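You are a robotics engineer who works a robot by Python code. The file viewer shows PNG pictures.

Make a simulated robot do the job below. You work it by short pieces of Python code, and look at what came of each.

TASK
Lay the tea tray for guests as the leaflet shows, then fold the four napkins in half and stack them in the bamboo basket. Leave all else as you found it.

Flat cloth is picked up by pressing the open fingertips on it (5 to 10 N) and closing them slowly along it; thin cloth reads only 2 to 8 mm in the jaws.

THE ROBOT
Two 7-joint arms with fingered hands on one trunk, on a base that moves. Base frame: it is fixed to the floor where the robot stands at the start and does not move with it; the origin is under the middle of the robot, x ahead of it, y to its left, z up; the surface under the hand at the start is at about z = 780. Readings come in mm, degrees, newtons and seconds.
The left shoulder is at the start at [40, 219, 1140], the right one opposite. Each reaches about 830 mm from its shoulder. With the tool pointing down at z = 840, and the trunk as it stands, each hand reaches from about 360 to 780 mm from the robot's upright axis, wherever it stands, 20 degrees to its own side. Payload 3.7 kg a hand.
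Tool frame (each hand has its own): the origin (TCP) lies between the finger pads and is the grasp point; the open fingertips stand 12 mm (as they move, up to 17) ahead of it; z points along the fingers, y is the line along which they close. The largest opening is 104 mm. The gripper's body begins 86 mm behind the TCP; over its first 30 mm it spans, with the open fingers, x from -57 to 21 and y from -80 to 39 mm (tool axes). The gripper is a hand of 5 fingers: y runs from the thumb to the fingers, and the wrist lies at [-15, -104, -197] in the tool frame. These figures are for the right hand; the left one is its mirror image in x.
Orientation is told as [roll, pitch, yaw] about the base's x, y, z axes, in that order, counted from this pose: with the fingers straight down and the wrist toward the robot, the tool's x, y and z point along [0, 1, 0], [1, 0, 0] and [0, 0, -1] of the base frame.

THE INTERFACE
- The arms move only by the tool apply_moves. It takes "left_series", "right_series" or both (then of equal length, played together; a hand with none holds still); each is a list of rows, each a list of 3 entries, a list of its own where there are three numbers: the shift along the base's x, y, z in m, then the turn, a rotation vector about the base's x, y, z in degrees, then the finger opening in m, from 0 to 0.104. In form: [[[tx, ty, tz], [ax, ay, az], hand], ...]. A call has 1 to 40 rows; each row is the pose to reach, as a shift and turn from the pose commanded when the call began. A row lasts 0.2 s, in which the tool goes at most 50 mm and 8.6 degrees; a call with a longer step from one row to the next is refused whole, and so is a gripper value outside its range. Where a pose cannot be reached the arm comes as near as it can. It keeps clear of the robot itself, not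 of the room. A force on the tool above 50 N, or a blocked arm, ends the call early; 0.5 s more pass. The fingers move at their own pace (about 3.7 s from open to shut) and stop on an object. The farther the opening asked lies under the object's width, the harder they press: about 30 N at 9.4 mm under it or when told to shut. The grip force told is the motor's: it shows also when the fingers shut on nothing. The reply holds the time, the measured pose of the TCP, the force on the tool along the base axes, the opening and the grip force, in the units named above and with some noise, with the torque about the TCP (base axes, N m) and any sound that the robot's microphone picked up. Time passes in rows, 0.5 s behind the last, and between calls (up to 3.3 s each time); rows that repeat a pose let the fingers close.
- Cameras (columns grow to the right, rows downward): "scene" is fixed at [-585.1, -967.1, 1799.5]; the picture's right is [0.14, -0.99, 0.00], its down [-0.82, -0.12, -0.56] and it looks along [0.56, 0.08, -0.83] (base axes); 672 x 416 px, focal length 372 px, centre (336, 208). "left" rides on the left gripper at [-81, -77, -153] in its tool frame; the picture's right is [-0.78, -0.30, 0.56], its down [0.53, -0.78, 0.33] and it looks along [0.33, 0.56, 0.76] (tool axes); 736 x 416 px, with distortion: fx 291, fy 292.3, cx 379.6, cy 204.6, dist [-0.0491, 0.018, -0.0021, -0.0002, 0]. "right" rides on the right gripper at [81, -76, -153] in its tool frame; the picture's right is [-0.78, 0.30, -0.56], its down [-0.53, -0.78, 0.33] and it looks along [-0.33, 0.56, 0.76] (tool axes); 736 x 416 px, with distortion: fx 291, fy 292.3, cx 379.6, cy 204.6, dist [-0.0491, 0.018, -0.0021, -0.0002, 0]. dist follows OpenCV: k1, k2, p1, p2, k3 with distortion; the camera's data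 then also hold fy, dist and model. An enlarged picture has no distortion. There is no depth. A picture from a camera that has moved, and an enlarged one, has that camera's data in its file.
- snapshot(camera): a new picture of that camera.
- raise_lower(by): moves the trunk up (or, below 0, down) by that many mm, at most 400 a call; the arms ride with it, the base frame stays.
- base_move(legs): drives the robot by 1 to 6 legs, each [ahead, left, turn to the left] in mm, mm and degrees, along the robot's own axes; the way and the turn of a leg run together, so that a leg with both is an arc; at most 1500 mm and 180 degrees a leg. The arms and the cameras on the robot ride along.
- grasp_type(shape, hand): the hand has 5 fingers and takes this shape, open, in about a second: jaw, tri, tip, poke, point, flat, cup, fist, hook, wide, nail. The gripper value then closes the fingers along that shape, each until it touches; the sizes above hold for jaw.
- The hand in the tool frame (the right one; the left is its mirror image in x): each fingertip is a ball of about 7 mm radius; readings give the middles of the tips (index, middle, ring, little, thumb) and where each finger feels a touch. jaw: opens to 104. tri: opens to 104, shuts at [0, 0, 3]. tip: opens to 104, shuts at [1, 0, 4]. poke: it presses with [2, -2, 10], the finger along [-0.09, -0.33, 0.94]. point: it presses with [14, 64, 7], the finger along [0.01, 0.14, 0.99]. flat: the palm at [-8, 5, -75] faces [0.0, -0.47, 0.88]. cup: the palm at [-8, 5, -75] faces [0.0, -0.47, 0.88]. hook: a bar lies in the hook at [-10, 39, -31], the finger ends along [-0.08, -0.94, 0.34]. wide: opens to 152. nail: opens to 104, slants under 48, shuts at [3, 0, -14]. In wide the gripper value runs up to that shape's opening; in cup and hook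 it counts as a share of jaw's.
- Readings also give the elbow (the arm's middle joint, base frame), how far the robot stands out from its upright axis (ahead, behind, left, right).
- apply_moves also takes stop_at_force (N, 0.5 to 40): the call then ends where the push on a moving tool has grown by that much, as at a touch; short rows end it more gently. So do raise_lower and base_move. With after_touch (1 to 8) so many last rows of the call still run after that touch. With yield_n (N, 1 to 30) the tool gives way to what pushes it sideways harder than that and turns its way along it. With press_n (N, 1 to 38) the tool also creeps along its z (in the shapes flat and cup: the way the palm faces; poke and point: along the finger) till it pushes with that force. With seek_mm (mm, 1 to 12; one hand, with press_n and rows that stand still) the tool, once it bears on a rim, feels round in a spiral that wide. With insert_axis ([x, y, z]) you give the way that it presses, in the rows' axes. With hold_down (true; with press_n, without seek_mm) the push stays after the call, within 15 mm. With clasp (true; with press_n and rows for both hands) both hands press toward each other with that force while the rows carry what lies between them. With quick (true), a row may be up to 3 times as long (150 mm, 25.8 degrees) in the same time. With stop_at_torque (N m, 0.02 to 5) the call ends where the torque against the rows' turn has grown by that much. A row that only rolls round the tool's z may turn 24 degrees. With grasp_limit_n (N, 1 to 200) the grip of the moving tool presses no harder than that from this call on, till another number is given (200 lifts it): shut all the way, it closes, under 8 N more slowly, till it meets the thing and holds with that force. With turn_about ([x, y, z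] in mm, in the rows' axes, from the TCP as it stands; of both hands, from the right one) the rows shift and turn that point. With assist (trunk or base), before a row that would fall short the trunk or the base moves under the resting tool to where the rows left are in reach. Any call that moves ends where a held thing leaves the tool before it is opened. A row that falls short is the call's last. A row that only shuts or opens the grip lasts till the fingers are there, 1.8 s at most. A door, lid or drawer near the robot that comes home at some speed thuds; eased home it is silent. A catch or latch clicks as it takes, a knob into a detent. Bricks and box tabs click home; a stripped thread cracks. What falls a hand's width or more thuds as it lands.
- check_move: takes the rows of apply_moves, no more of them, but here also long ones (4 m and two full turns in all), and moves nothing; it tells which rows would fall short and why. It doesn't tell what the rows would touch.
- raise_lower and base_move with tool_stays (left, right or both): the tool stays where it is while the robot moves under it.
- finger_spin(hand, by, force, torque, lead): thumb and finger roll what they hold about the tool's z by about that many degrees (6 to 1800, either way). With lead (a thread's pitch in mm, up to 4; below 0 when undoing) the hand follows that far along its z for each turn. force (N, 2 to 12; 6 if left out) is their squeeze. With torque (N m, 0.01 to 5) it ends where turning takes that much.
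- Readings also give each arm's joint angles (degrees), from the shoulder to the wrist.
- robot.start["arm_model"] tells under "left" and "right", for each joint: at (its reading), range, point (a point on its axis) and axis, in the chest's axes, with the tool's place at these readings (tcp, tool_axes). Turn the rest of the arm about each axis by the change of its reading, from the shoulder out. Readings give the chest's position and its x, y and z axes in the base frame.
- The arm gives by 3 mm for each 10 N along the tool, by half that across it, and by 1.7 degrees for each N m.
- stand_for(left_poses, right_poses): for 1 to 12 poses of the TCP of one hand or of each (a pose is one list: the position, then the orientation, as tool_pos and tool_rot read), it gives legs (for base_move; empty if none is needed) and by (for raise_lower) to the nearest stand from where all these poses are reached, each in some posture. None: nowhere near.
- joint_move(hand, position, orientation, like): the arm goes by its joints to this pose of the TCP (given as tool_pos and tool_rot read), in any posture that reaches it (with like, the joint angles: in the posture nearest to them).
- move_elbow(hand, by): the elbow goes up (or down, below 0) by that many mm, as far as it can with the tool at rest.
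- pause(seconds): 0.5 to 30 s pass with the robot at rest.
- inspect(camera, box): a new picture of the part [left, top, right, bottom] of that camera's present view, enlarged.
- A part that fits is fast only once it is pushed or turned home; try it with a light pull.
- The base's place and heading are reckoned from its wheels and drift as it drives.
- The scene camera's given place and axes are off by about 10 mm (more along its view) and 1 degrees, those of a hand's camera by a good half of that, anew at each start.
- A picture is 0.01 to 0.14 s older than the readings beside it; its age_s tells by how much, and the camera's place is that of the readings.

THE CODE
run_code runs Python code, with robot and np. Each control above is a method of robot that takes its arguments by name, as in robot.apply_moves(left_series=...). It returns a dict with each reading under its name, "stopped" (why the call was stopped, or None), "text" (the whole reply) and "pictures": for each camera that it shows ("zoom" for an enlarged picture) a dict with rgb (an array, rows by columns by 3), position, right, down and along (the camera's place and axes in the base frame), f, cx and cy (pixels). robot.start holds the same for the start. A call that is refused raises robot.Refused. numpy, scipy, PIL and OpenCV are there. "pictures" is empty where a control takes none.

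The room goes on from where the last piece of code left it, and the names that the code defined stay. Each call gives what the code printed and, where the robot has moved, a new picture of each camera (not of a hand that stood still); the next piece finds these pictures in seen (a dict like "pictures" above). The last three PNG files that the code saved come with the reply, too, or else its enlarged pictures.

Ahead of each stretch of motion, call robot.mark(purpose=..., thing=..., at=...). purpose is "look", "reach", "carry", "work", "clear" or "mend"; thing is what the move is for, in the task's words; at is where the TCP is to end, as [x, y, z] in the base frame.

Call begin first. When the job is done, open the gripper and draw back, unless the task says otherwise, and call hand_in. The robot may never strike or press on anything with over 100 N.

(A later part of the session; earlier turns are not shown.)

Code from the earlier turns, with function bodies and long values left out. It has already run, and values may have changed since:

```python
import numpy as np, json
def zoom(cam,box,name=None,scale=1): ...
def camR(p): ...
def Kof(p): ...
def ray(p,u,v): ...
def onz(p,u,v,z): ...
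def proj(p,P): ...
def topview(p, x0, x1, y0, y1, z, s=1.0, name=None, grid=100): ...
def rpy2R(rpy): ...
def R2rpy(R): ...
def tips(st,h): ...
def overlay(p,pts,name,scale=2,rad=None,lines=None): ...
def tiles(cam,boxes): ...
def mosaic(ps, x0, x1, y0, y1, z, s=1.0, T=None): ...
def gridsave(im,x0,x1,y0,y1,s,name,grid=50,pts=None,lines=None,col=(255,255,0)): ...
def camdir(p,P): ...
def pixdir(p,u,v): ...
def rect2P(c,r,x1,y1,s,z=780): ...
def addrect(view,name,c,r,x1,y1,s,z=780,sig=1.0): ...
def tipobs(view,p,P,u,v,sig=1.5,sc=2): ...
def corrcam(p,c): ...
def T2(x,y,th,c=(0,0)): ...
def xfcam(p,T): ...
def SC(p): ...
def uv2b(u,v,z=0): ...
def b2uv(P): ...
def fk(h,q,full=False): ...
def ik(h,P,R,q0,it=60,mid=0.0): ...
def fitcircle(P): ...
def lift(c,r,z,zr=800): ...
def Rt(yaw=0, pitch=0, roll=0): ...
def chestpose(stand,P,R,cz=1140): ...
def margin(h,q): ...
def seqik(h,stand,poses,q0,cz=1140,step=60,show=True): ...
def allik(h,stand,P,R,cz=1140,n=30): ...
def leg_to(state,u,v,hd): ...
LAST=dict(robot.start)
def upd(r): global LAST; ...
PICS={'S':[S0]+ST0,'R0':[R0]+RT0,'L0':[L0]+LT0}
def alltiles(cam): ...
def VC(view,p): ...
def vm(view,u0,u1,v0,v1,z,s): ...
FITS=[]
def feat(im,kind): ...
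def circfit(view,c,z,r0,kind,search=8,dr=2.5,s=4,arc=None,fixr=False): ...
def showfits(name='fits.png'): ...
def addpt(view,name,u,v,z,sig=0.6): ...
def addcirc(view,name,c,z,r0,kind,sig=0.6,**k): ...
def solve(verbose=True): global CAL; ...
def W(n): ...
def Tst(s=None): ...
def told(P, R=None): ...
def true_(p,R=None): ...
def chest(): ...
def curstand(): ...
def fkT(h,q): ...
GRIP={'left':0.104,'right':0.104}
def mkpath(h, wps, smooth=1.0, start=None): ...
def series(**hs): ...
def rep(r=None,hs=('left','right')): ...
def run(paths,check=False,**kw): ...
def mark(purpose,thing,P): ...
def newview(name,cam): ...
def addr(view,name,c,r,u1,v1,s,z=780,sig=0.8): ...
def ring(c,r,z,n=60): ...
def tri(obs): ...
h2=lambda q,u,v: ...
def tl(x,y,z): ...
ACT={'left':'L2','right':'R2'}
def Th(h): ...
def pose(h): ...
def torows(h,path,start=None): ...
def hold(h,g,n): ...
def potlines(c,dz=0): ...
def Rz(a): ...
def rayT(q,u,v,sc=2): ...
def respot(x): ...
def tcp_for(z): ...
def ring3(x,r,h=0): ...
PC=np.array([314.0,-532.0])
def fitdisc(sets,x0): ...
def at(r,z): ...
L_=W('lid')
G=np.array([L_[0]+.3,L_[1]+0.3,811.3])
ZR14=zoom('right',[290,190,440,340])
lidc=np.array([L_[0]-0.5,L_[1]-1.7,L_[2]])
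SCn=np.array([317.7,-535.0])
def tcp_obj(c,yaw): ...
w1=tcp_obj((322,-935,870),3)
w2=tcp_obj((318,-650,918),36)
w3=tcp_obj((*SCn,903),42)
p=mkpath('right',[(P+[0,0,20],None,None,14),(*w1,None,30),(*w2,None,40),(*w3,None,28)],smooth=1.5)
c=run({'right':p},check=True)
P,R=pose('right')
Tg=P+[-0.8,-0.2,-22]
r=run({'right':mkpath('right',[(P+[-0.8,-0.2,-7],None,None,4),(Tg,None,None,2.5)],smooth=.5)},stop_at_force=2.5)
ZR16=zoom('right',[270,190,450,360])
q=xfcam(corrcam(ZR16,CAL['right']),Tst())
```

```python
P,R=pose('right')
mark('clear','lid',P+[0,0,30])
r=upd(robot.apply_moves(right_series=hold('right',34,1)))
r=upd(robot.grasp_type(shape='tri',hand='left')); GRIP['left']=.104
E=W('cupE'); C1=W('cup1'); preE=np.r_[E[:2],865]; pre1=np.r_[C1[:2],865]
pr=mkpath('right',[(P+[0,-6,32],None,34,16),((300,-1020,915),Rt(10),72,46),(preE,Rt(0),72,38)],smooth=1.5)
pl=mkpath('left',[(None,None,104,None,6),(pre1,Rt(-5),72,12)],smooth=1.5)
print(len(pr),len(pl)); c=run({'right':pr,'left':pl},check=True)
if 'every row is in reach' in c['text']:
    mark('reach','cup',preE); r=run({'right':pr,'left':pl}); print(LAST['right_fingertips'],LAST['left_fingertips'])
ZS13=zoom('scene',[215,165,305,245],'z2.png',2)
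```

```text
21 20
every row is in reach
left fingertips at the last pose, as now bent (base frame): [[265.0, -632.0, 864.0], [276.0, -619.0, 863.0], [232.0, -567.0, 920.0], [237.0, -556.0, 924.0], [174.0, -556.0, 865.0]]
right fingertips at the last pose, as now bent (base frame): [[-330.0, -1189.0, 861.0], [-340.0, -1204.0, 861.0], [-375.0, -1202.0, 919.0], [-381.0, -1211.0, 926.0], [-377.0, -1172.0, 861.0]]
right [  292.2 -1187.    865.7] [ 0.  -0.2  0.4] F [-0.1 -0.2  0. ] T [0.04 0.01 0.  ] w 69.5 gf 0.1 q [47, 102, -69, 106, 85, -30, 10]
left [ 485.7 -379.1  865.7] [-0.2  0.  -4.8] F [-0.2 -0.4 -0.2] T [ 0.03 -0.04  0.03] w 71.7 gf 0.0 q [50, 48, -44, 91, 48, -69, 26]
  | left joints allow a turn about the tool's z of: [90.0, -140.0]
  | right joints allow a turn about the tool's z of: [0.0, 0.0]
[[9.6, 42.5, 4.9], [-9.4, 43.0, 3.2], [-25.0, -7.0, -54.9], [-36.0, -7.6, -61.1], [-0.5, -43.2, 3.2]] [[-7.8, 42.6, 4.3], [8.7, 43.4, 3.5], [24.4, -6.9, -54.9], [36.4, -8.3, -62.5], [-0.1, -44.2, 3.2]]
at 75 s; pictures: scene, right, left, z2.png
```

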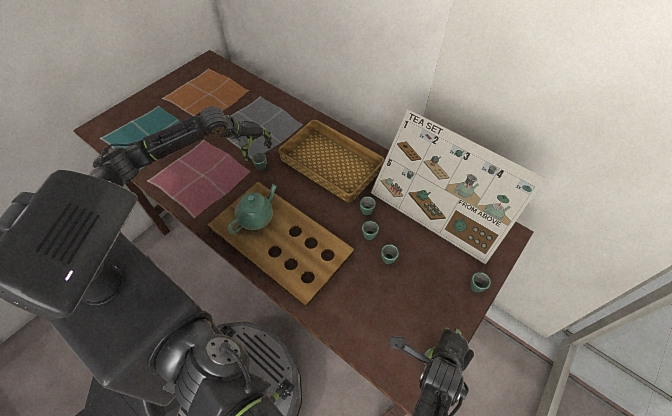

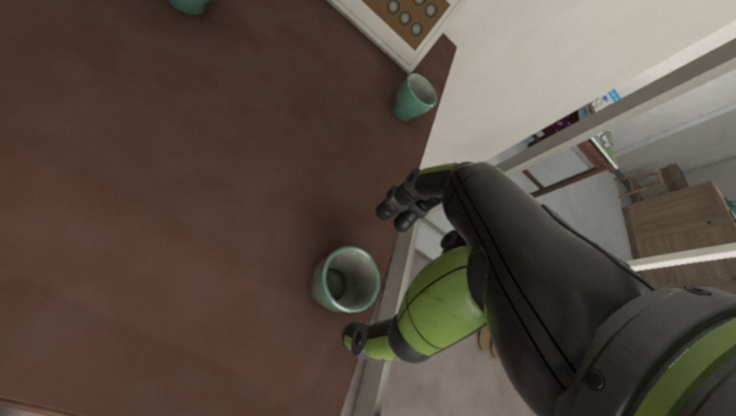

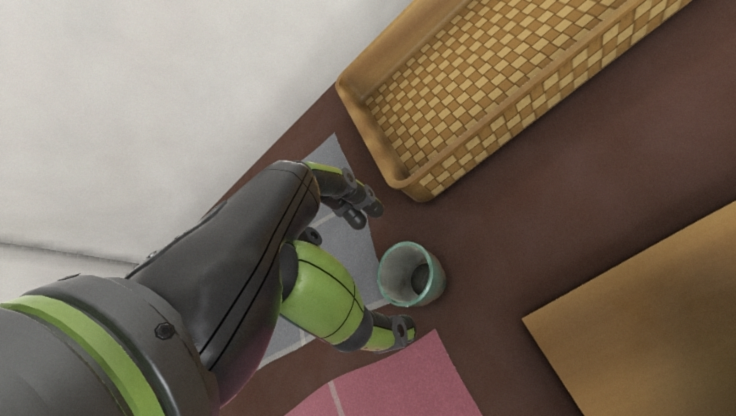

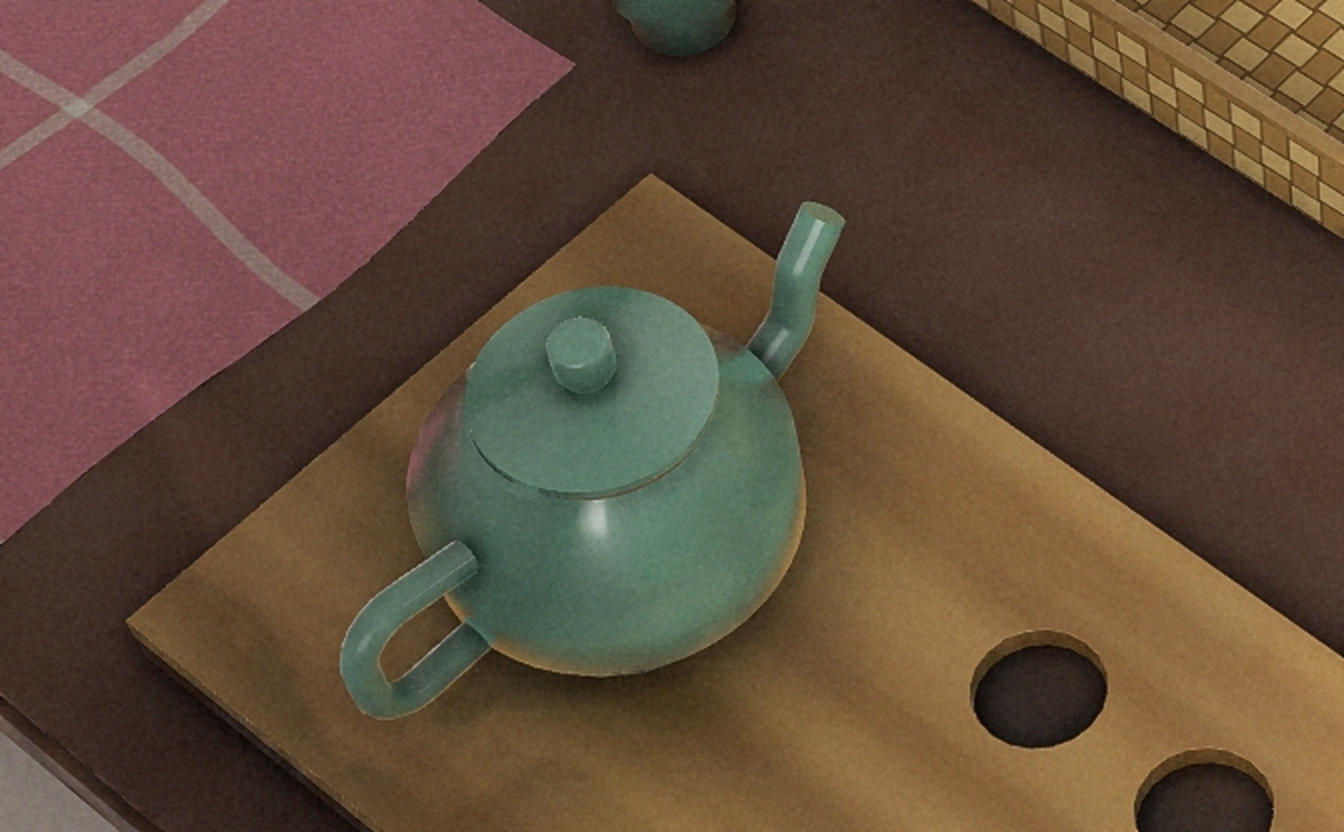

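```python
newview('R12','right'); newview('L3','left')
for n in ('cupE','cupD'): addcirc('R12',n,W(n)[:2],W(n)[2],21.6,'green_in',search=5,dr=1.2)
addcirc('L3','cup1',W('cup1')[:2],W('cup1')[2],21.6,'green_in',search=6,dr=1.2)
print(W('cupE'),W('cup1')); showfits()
gridsave(vm('L3',350,800,-750,-250,780,1.8),350,800,-750,-250,1.8,'z1.png',pts=[W(n) for n in('pinkFR','grayFR')])
q=VC('L1',PICS['L1'][3]); c=W('cupC')
for p in PICS['L1'][1:]:
    uv=proj(VC('L1',p),uv2b(*c))[0]
    if 100<uv[0]<636 and 0<uv[1]<300: overlay(VC('L1',p),None,'z2.png',2,lines=[ring(c,24.8,825.2),ring(c,23.5,802),ring(c,18,779.5),ring(c,18,792)])
```

```text
[  291.95 -1186.87   824.8 ] [ 486.59 -378.06  824.81]
at 75 s; pictures: fits.png, z1.png, z2.png
```

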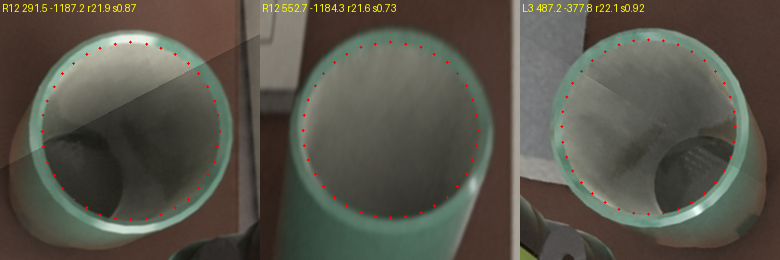

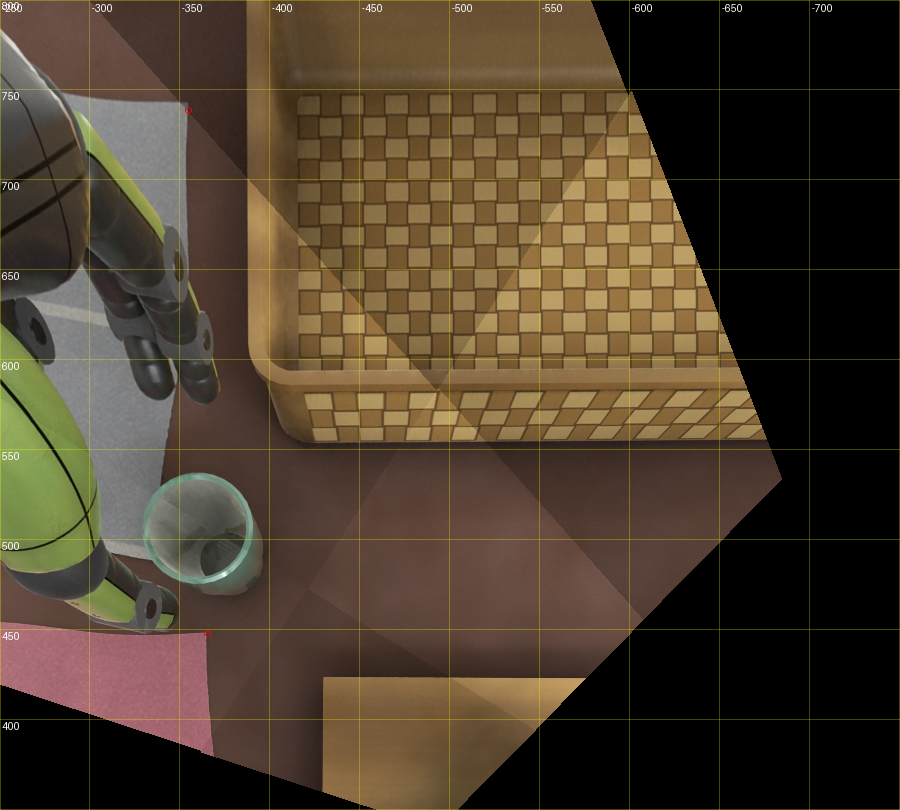

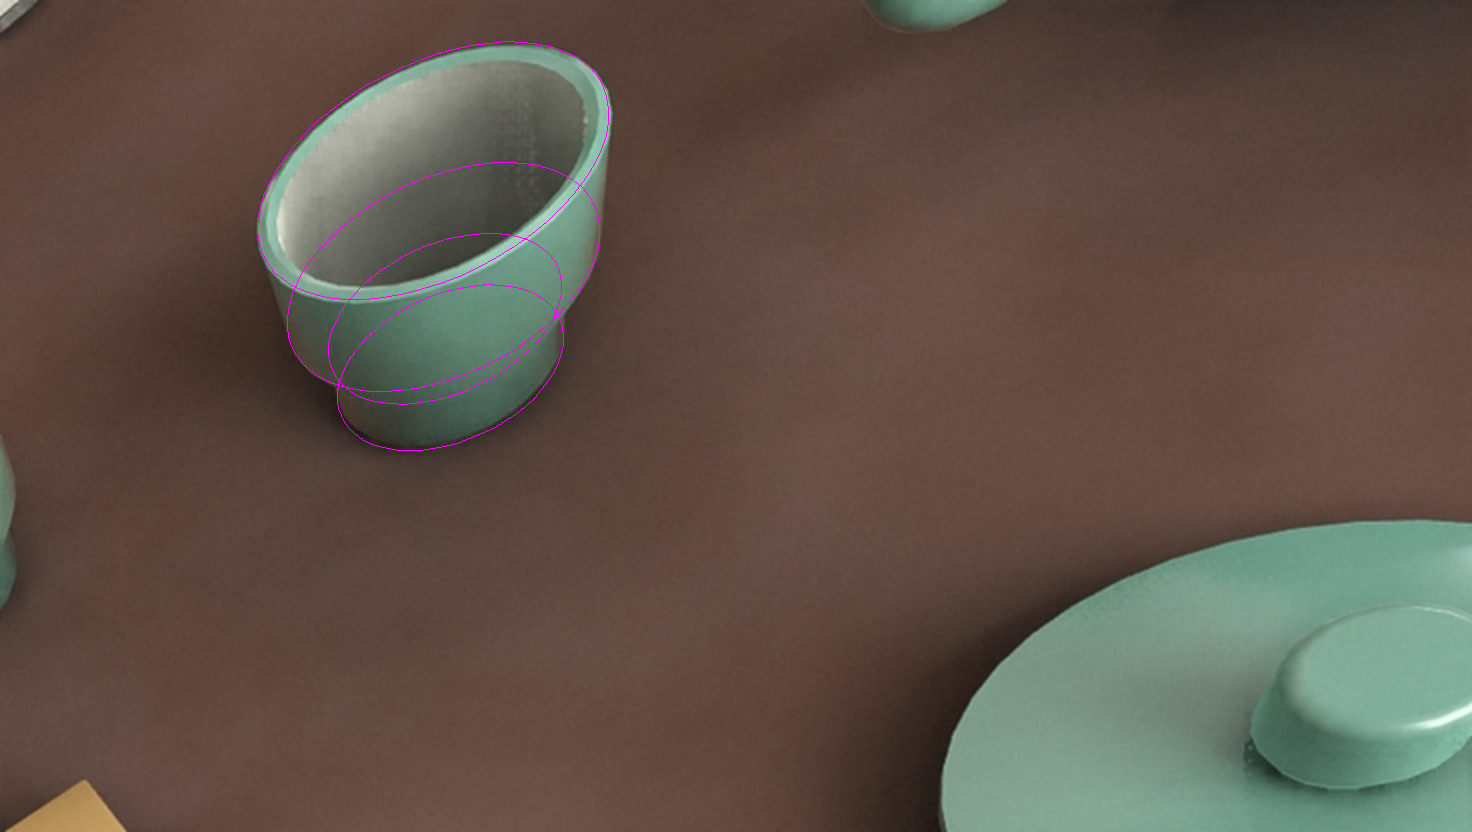

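```python
for n,b in [('pinkFR',(206,633)),('grayFR',(187,103)),('trayFL',(323,677))]: addr('L3',n,*b,800,-250,1.8)
solve(False); ACT.update(left='L3',right='R12'); print(CAL['v']['L3'],CAL['v']['R12'])
E=W('cupE'); C1=W('cup1'); GE=np.r_[E[:2],817.5]+[0,.5,0]; G1=np.r_[C1[:2],817.5]+[0,-.5,0]
mark('reach','cup',GE)
r=run({'right':mkpath('right',[(GE+[0,0,22],Rt(0),68,14),(GE,Rt(0),68,9)]),'left':mkpath('left',[(G1+[0,0,22],Rt(-5),68,14),(G1,Rt(-5),68,9)])})
r=upd(robot.apply_moves(right_series=hold('right',0,2),left_series=hold('left',0,2),grasp_limit_n=8)); rep(r); print(LAST['right_fingertips'][:2],LAST['right_fingertips'][4],LAST['left_fingertips'][:2],LAST['left_fingertips'][4])
def cuplines(c): return [ring(c,21.6,c[2]),ring(c,23.5,c[2]-23),ring(c,17.8,c[2]-45.3)]
def hq(h,p): return xfcam(corrcam(p,CAL[h]),Th(h))
a=zoom('right',[290,190,450,350]); b=zoom('left',[300,190,460,350])
overlay(hq('right',a),None,'z1.png',1.5,lines=cuplines(E)); overlay(hq('left',b),None,'z2.png',1.5,lines=cuplines(C1))
```

```text
[-0.01  0.09 -0.79  0.02  0.04  0.02] [ 0.31  0.02 -0.06  0.   -0.   -0.  ]
right [  292.3 -1185.9   816.9] [ 0.  -0.1 -0.1] F [-0.1  0.1  0. ] T [-0.01  0.02 -0.01] w 66.8 gf 0.1 q [43, 98, -73, 103, 78, -24, 16]
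left [ 487.1 -378.3  818.1] [ 0.5 -0.1 -5.3] F [ 0.2 -0.3 -0.3] T [0.03 0.01 0.02] w 67.5 gf 0.0 q [46, 46, -45, 87, 46, -63, 24]
  | left joints allow a turn about the tool's z of: [90.0, -130.0]
  | right joints allow a turn about the tool's z of: [0.0, 0.0]
left [ 486.9 -378.1  818.1] [ 0.5  0.  -5.3] F [-0.  -0.4 -0.2] T [ 0.04 -0.01  0.02] w 40.4 gf 8.6 q [46, 46, -45, 87, 46, -63, 24]
right [  292.3 -1185.8   817. ] [ 0.  -0.1 -0.1] F [-0.3  0.2  0. ] T [-0.02 -0.01 -0.02] w 41.2 gf 7.7 q [43, 98, -73, 103, 78, -24, 16]
  | left_mean force: [0.0, -0.38, -0.14]
  | left_touch: [[-9.4, 21.5, 2.9], [5.5, 21.1, 3.4], -, -, [-0.3, -23.8, 2.5]]
  | right_mean force: [0.05, 0.23, 0.16]
  | right_touch: [[6.8, 20.3, 2.6], [-9.2, 21.9, 3.0], -, -, [-0.2, -24.6, 1.5]]
  | left joints allow a turn about the tool's z of: [90.0, -130.0]
  | right joints allow a turn about the tool's z of: [0.0, 0.0]
[[8.6, 26.5, 3.8], [-8.3, 28.3, 2.9]] [0.5, -29.2, 3.2] [[-8.9, 26.5, 3.0], [9.0, 25.3, 4.4]] [-0.4, -30.5, 2.9]
at 79 s; pictures: scene, right, left, z1.png, z2.png
```

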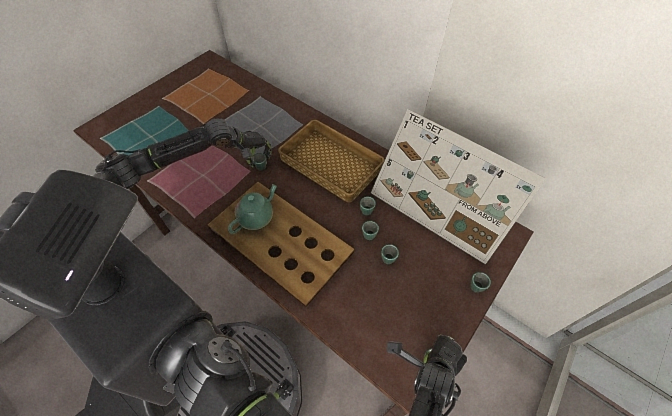

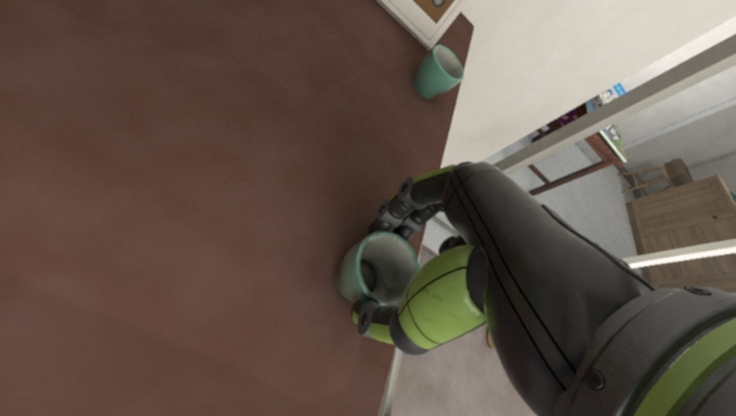

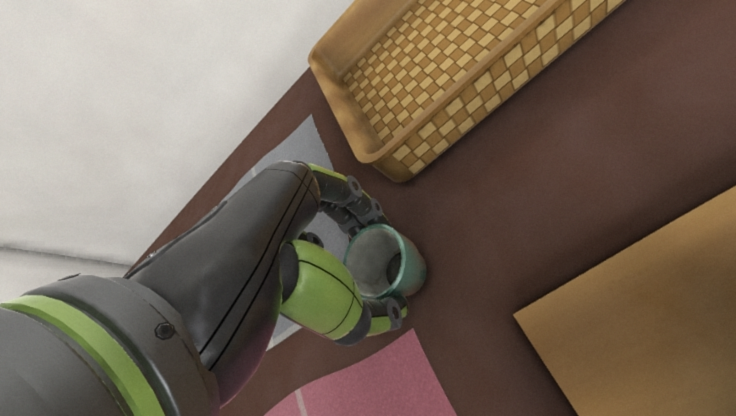

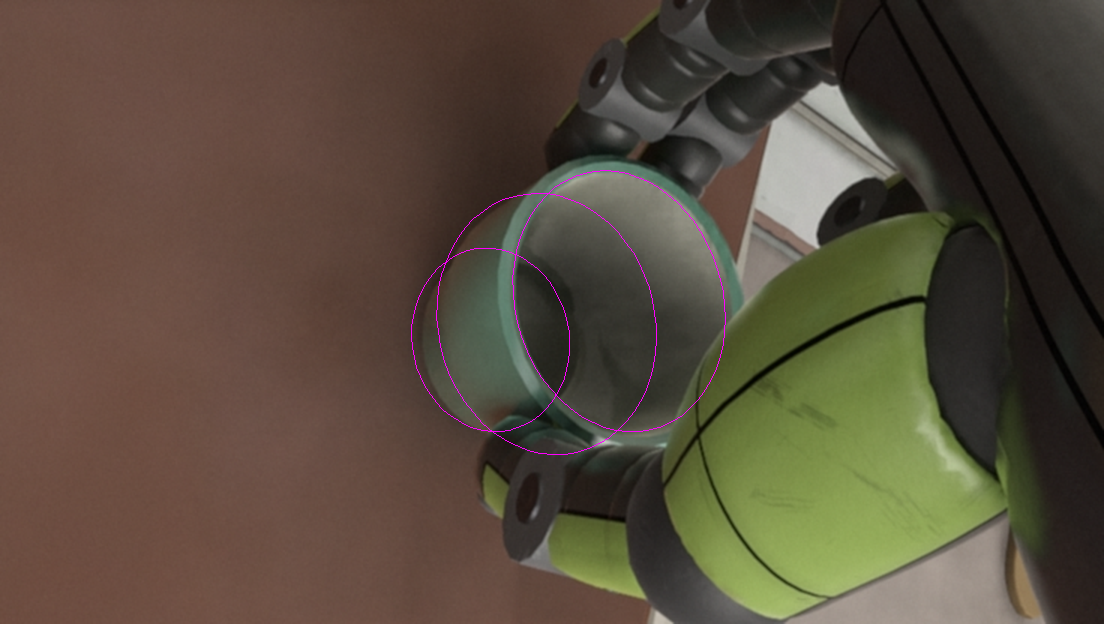

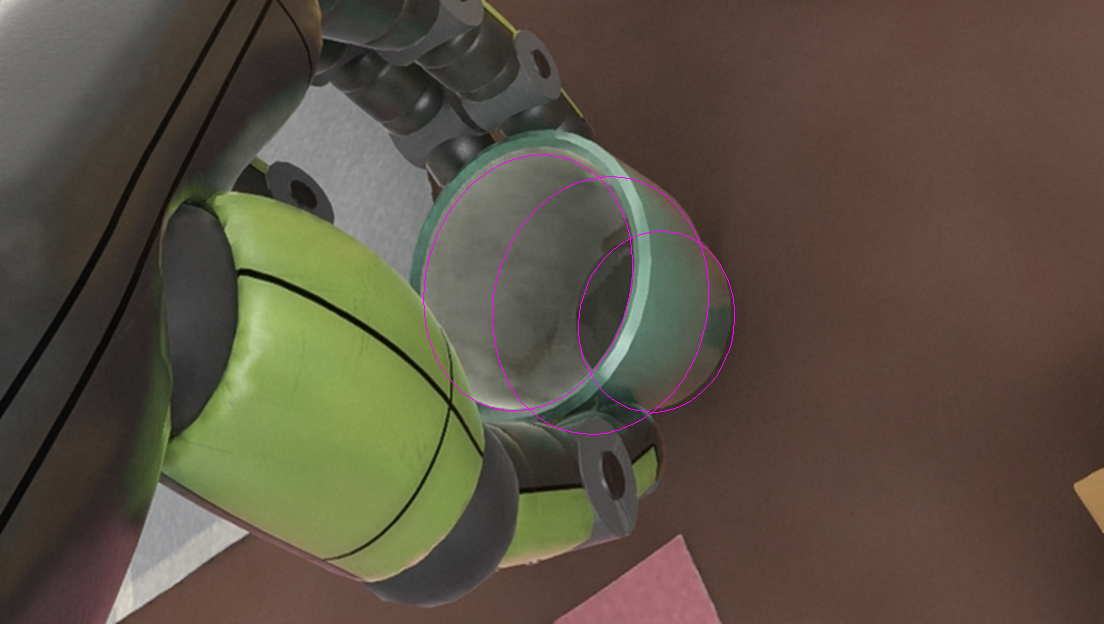

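```python
HOLD={}
def sethold(h,c):
    P,R=pose(h); HOLD[h]=R.T@(np.array(c,float)-P)
def tcp_for(h,c,R): return np.array(c,float)-R@HOLD[h]
sethold('left',C1+[0.8,0,0]); sethold('right',E+[0,-.3,0]); print(HOLD)
P,R=pose('left'); n1=W('n1'); Rl=Rz(-20)@R; Tg=tcp_for('left',np.r_[n1[:2],855.5],Rl)
p=mkpath('left',[(P+[0,0,25],None,None,16),((484,-420,882),Rz(-3)@R,None,28),((475,-610,882),Rz(-12)@R,None,38),((380,-668,872),Rz(-18)@R,None,36),(Tg+[15,0,8],Rl,None,30),(Tg,Rl,None,14)],smooth=1.5)
print(len(p)); c=run({'left':p},check=True)
if 'every row is in reach' in c['text']:
    mark('carry','cup',Tg); r=run({'left':p})
    newview('L4','left')
    for n in ('n2','n3','f2','f3'): addcirc('L4',n,W(n)[:2],W(n)[2],20.3,'hole',search=6,dr=.8)
    showfits()
```

```text
{'left': array([ 0.19,  0.53, -6.74]), 'right': array([-1.44, -0.31, -7.8 ])}
20
every row is in reach
left fingertips at the last pose, as now bent (base frame): [[-102.0, -747.0, 845.0], [-88.0, -736.0, 846.0], [-93.0, -701.0, 912.0], [-83.0, -694.0, 918.0], [-126.0, -695.0, 846.0]]
left [ 265.  -661.3  848.7] [  0.1  -0.3 -24.9] F [-0.1 -0.2 -0.6] T [ 0.01 -0.03  0.01] w 40.4 gf 7.6 q [44, 26, -66, 131, 24, -95, 54]
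  | left_touch: [[-9.2, 20.6, 2.8], [6.7, 20.8, 3.5], -, -, [0.4, -24.4, 2.7]]
  | right_touch: [[6.6, 21.9, 3.1], [-8.5, 22.1, 3.8], -, -, [1.6, -23.8, 3.2]]
  | left joints allow a turn about the tool's z of: [240.0, -30.0]
at 83 s; pictures: scene, left, fits.png
```

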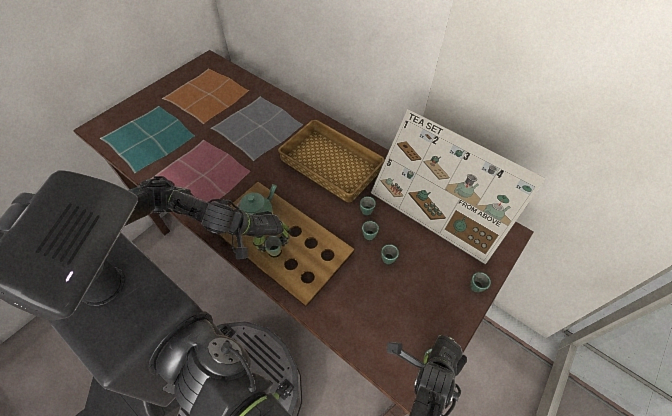

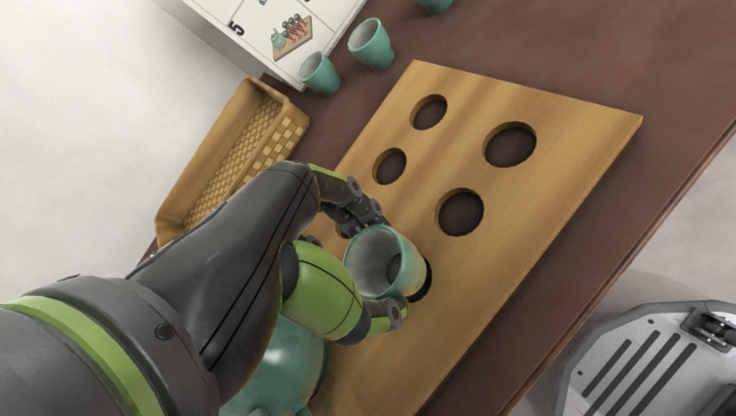

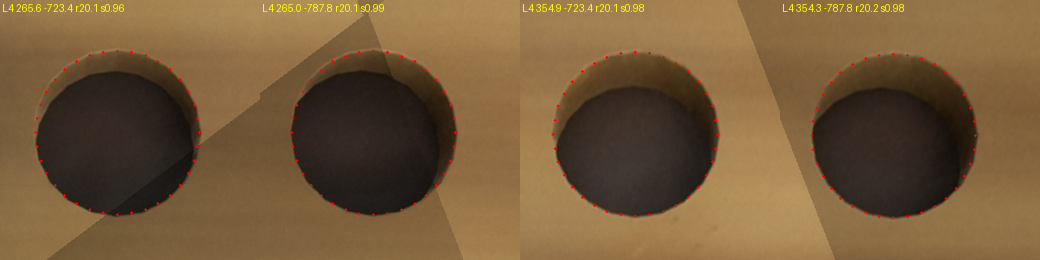

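```python
solve(False); ACT['left']='L4'; print(CAL['v']['L4'])
def cupcheck(h,view,well,name='z1.png'):
    P,R=pose(h); c=P+R@HOLD[h]
    f=circfit(view,c[:2],c[2],21.7,'green_in',search=3,dr=1); FITS.clear()
    print('predicted',c,'seen',f,'well',W(well)); c=np.r_[f[:2],c[2]]
    a=zoom(h,[305,205,435,325] if h=='right' else [325,205,455,325])
    overlay(VC(view,a),None,name,2,lines=cuplines(c)+[ring(W(well),20.2,W(well)[2])]); return c
c=cupcheck('left','L4','n1')
a=zoom('scene',[240,215,320,275]); overlay(SC(a),None,'z2.png',2,lines=cuplines(c)+[ring(W('n1'),20.2,W('n1')[2])])
```

```text
[-0.92 -1.82  0.91 -0.04  0.02 -0.03]
predicted [ 265.38 -663.61  856.93] seen [ 265.44 -664.3    22.23] well [ 266.42 -661.1   800.79]
at 83 s; pictures: z1.png, z2.png
```

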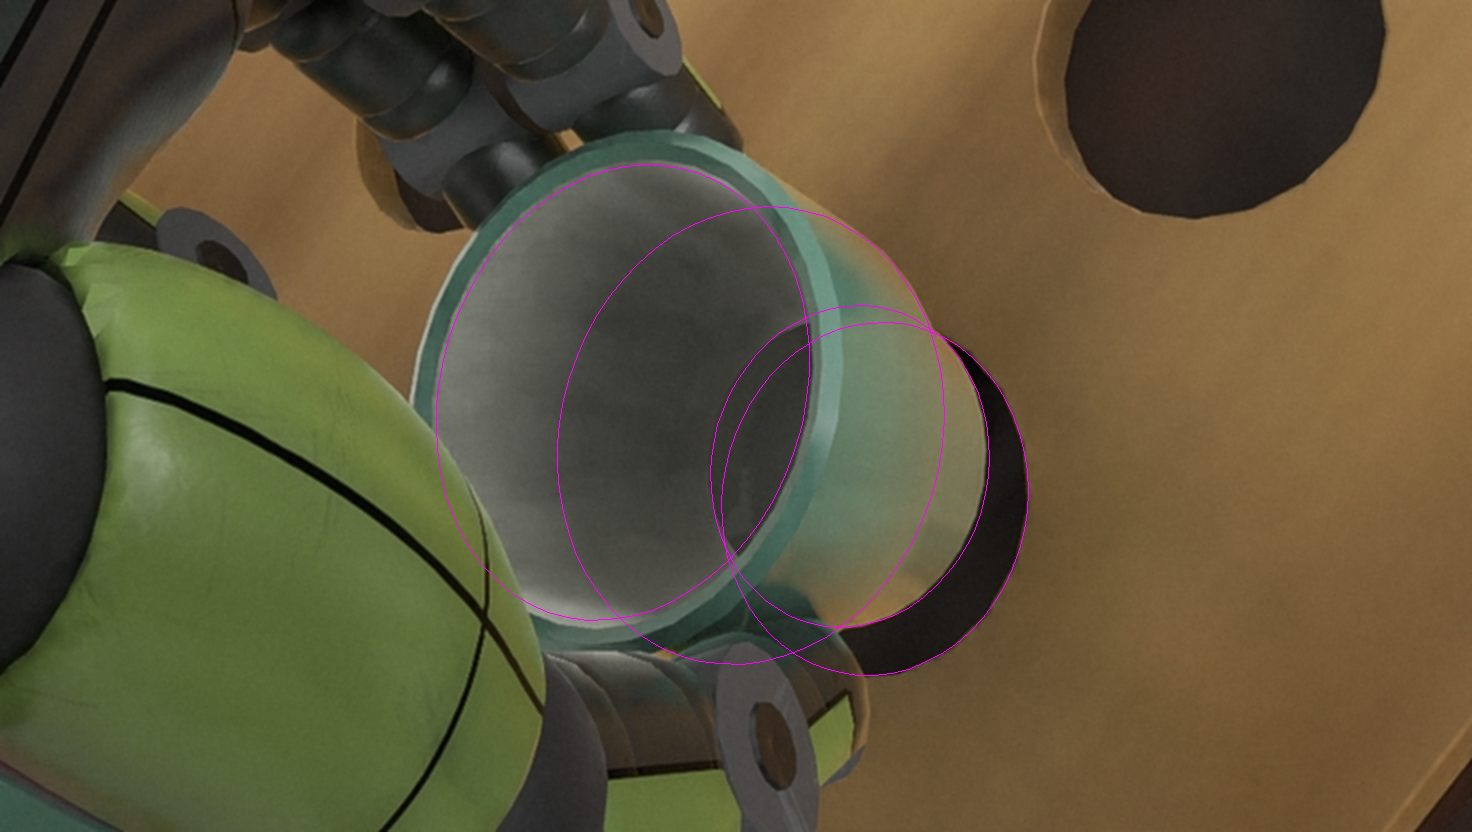

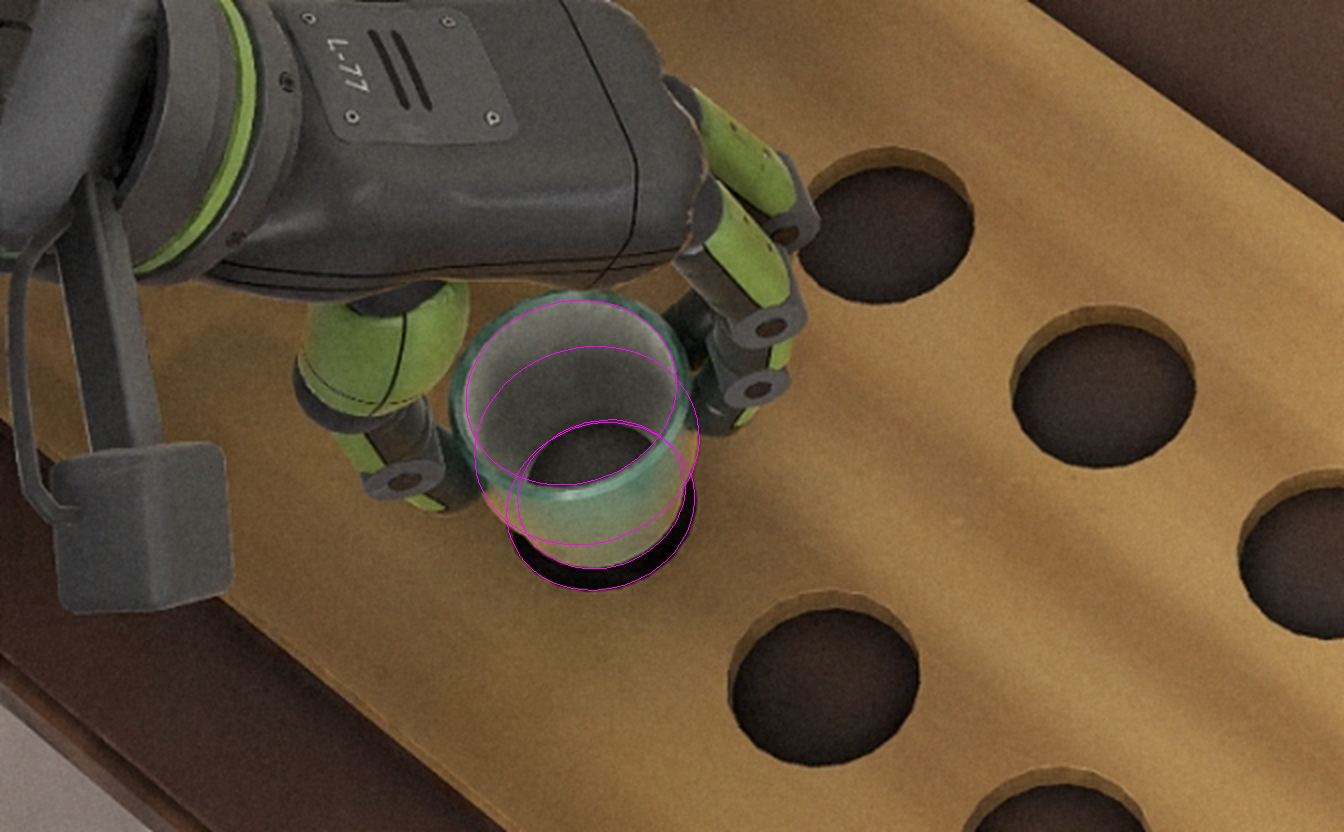

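```python
def lower_cup(h,c,well,zend=830):
    P,R=pose(h); d=np.r_[W(well)[:2]-c[:2],0]
    mark('carry','cup',P+d+[0,0,835-c[2]])
    r=run({h:mkpath(h,[(P+d+[0,0,849.5-c[2]],None,None,4),(P+d+[0,0,zend-c[2]],None,None,3)],smooth=.5)},stop_at_force=2.5)
    P2,_=pose(h); print('cup rim now',c+P2-P); return c+P2-P
cc=lower_cup('left',c,'n1')
a=zoom('scene',[240,215,320,275]); overlay(SC(a),None,'z2.png',2,lines=cuplines(cc)[:1]+[ring(W('n1'),20.2,W('n1')[2])])
```

```text
STOPPED: stopped in row 10 (left hand): the force on the tool changed by as much as was asked; the commanded pose now lies on the row's line, as far along as the tool got
left [ 266.2 -661.2  829.4] [  0.1  -0.2 -24.9] F [ 0.5 -0.1  1.2] T [0.05 0.04 0.  ] w 39.4 gf 7.6 q [41, 28, -67, 129, 21, -91, 54]
  | left_touch: [[-7.7, 20.6, 3.1], [4.6, 21.3, 4.7], -, -, [0.0, -23.9, 3.1]]
  | right_touch: [[6.5, 22.5, 3.6], [-9.2, 23.0, 4.5], -, -, [0.0, -23.0, 3.0]]
  | left joints allow a turn about the tool's z of: [240.0, -30.0]
  | stopped in row 10 (left hand): the force on the tool changed by as much as was asked; the commanded pose now lies on the row's line, as far along as the tool got
cup rim now [ 266.78 -661.89  836.13]
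at 85 s; pictures: scene, left, z2.png
```

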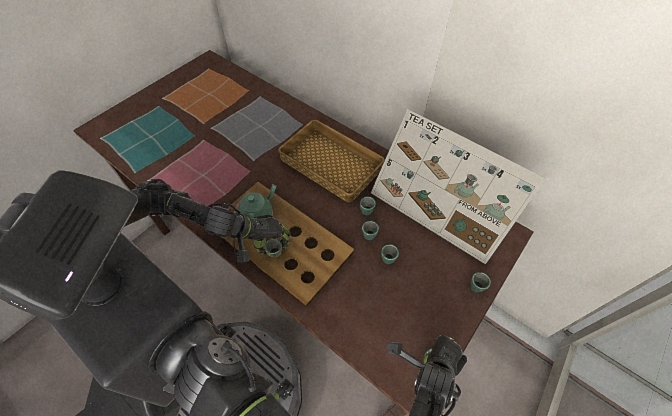

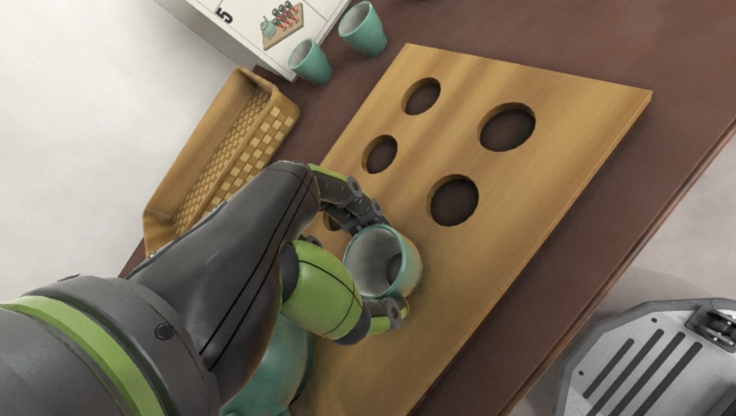

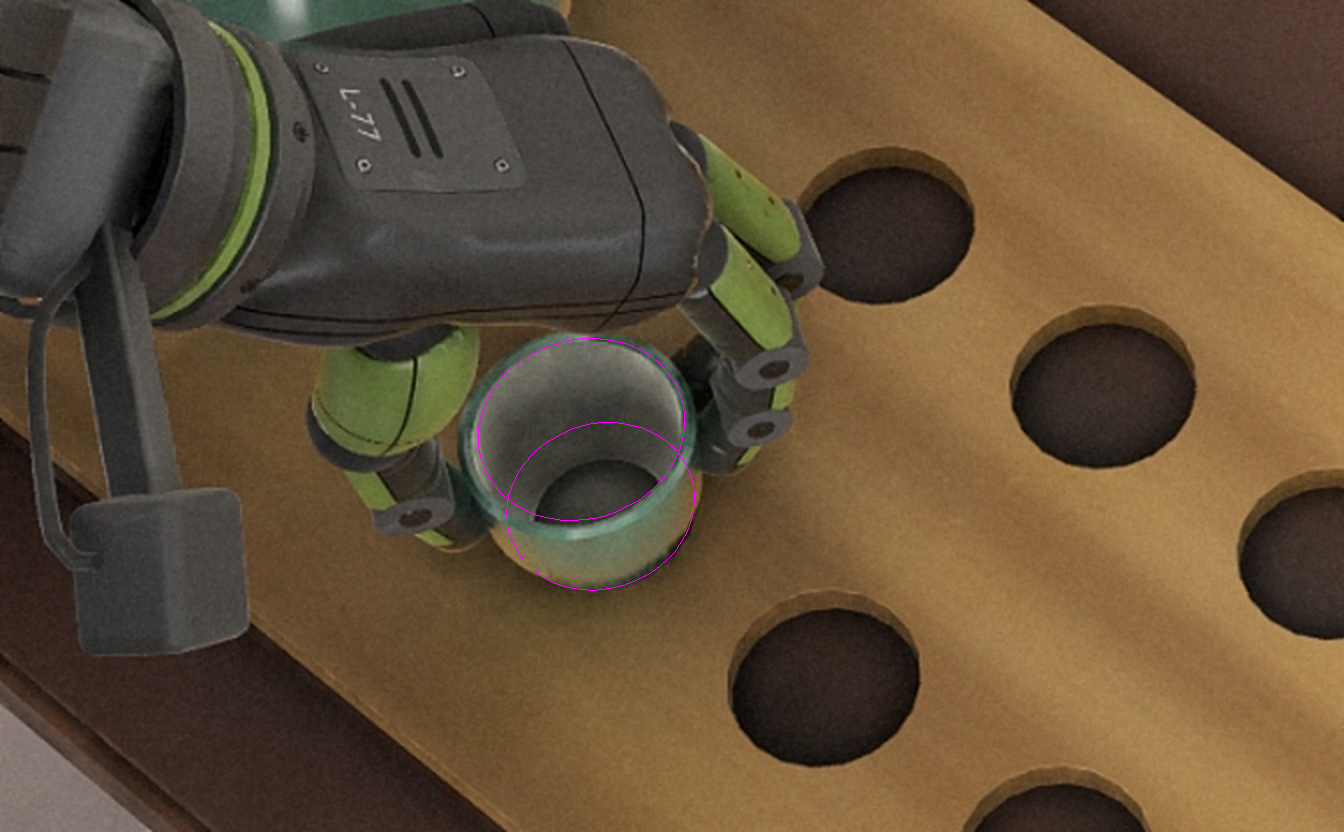

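```python
P,R=pose('left'); parkL=np.array([300,-370,940.])
mark('clear','cup',parkL)
r=upd(robot.apply_moves(left_series=hold('left',66,1)))
pl=mkpath('left',[(P+[0,0,30],None,66,16),((268,-640,945),Rt(-28),66,30),(parkL,Rt(-25),66,40)],smooth=1.5)
def carrypath(h,well,yaw,via=(),zl=882,delay=0):
    P,R=pose(h); y0=R2rpy(R)[2]; Rn=Rz(yaw-y0)@R; Tg=tcp_for(h,np.r_[W(well)[:2],855.5],Rn)
    pts=[np.r_[P[:2]+0.0,zl-10]]+[np.r_[v,zl] for v in via]
    d=pts[-1][:2]-Tg[:2]; d/=np.linalg.norm(d); pts.append(np.r_[Tg[:2]+d*10,zl])
    L=np.r_[0,np.cumsum([np.linalg.norm(b-a) for a,b in zip(pts,pts[1:])])]
    w=([(None,None,None,None,delay)] if delay else [])+[(pts[0],None,None,20)]+[(q,Rz((yaw-y0)*l/L[-1])@R,None,42) for q,l in zip(pts[1:],L[1:])]+[(Tg,Rn,None,14)]
    return mkpath(h,w,smooth=1.5),Tg
pr,Tg=carrypath('right','n2',15,zl=868,delay=2)
print(len(pr),len(pl)); c=run({'right':pr,'left':pl},check=True)
def wellview(h,name,wells):
    newview(name,h)
    for n in wells: addcirc(name,n,W(n)[:2],W(n)[2],20.2,'hole',search=5,dr=.8)
    showfits(); solve(False); ACT[h]=name; print(CAL['v'][name])
if 'every row is in reach' in c['text']:
    mark('carry','cup',Tg); r=run({'right':pr,'left':pl})
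```

```text
20 15
every row is in reach
left fingertips at the last pose, as now bent (base frame): [[87.0, -525.0, 935.0], [102.0, -515.0, 936.0], [88.0, -466.0, 997.0], [97.0, -459.0, 1004.0], [50.0, -452.0, 937.0]]
right fingertips at the last pose, as now bent (base frame): [[-113.0, -774.0, 844.0], [-116.0, -792.0, 844.0], [-151.0, -798.0, 914.0], [-156.0, -809.0, 918.0], [-168.0, -767.0, 845.0]]
right [ 266.8 -724.6  847.9] [-0.1 -0.2 14.8] F [ 0.1  0.3 -0.2] T [-0.03  0.05 -0.01] w 39.8 gf 7.6 q [53, 34, -76, 134, 26, -95, 72]
left [ 300.9 -370.   940.3] [ -0.   -0.  -25.4] F [ 0.3 -0.7 -0.3] T [0.07 0.03 0.02] w 66.5 gf 0.1 q [24, 84, -22, 127, 78, -60, 16]
  | right_touch: [[5.6, 22.0, 2.7], [-8.7, 23.1, 4.4], -, -, [1.3, -23.2, 3.1]]
  | left joints allow a turn about the tool's z of: [200.0, -140.0]
  | right joints allow a turn about the tool's z of: [80.0, -250.0]
at 92 s; pictures: scene, right, left
```

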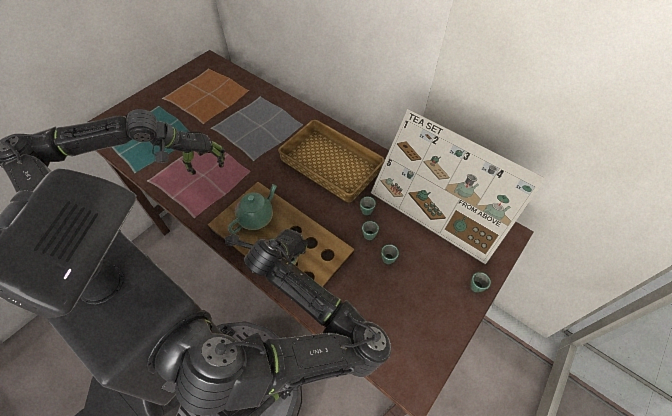

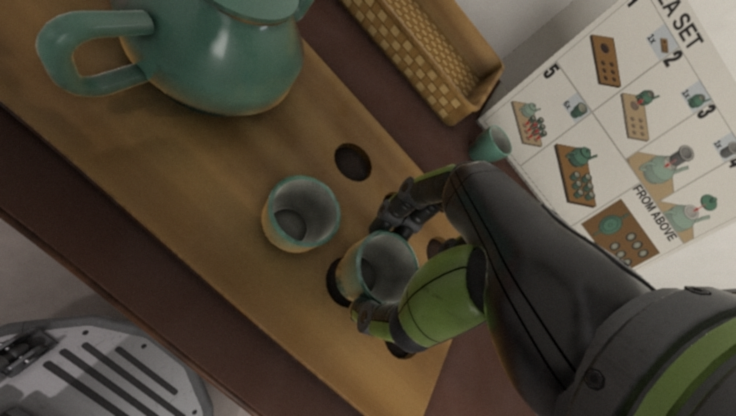

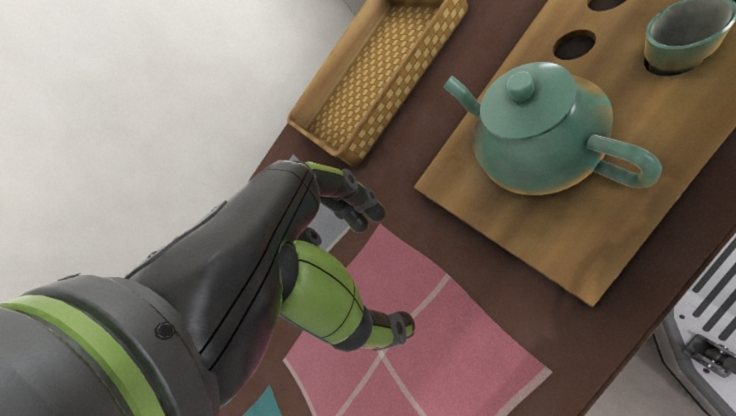

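```python
newview('R13','right')
addcirc('R13','f1',W('f1')[:2],W('f1')[2],20.2,'hole',search=5,dr=.8)
addcirc('R13','n2',W('n2')[:2],W('n2')[2],20.2,'hole',search=4,fixr=True,arc=(80,200))
showfits(); solve(False); ACT['right']='R13'; print(CAL['v']['R13'])
c=cupcheck('right','R13','n2')
```

```text
[ 0.61  0.33  0.5   0.   -0.02 -0.  ]
predicted [ 267.28 -725.45  856.3 ] seen [ 267.43 -725.28   21.82] well [ 266.7  -725.99  800.83]
at 92 s; pictures: fits.png, z1.png
```

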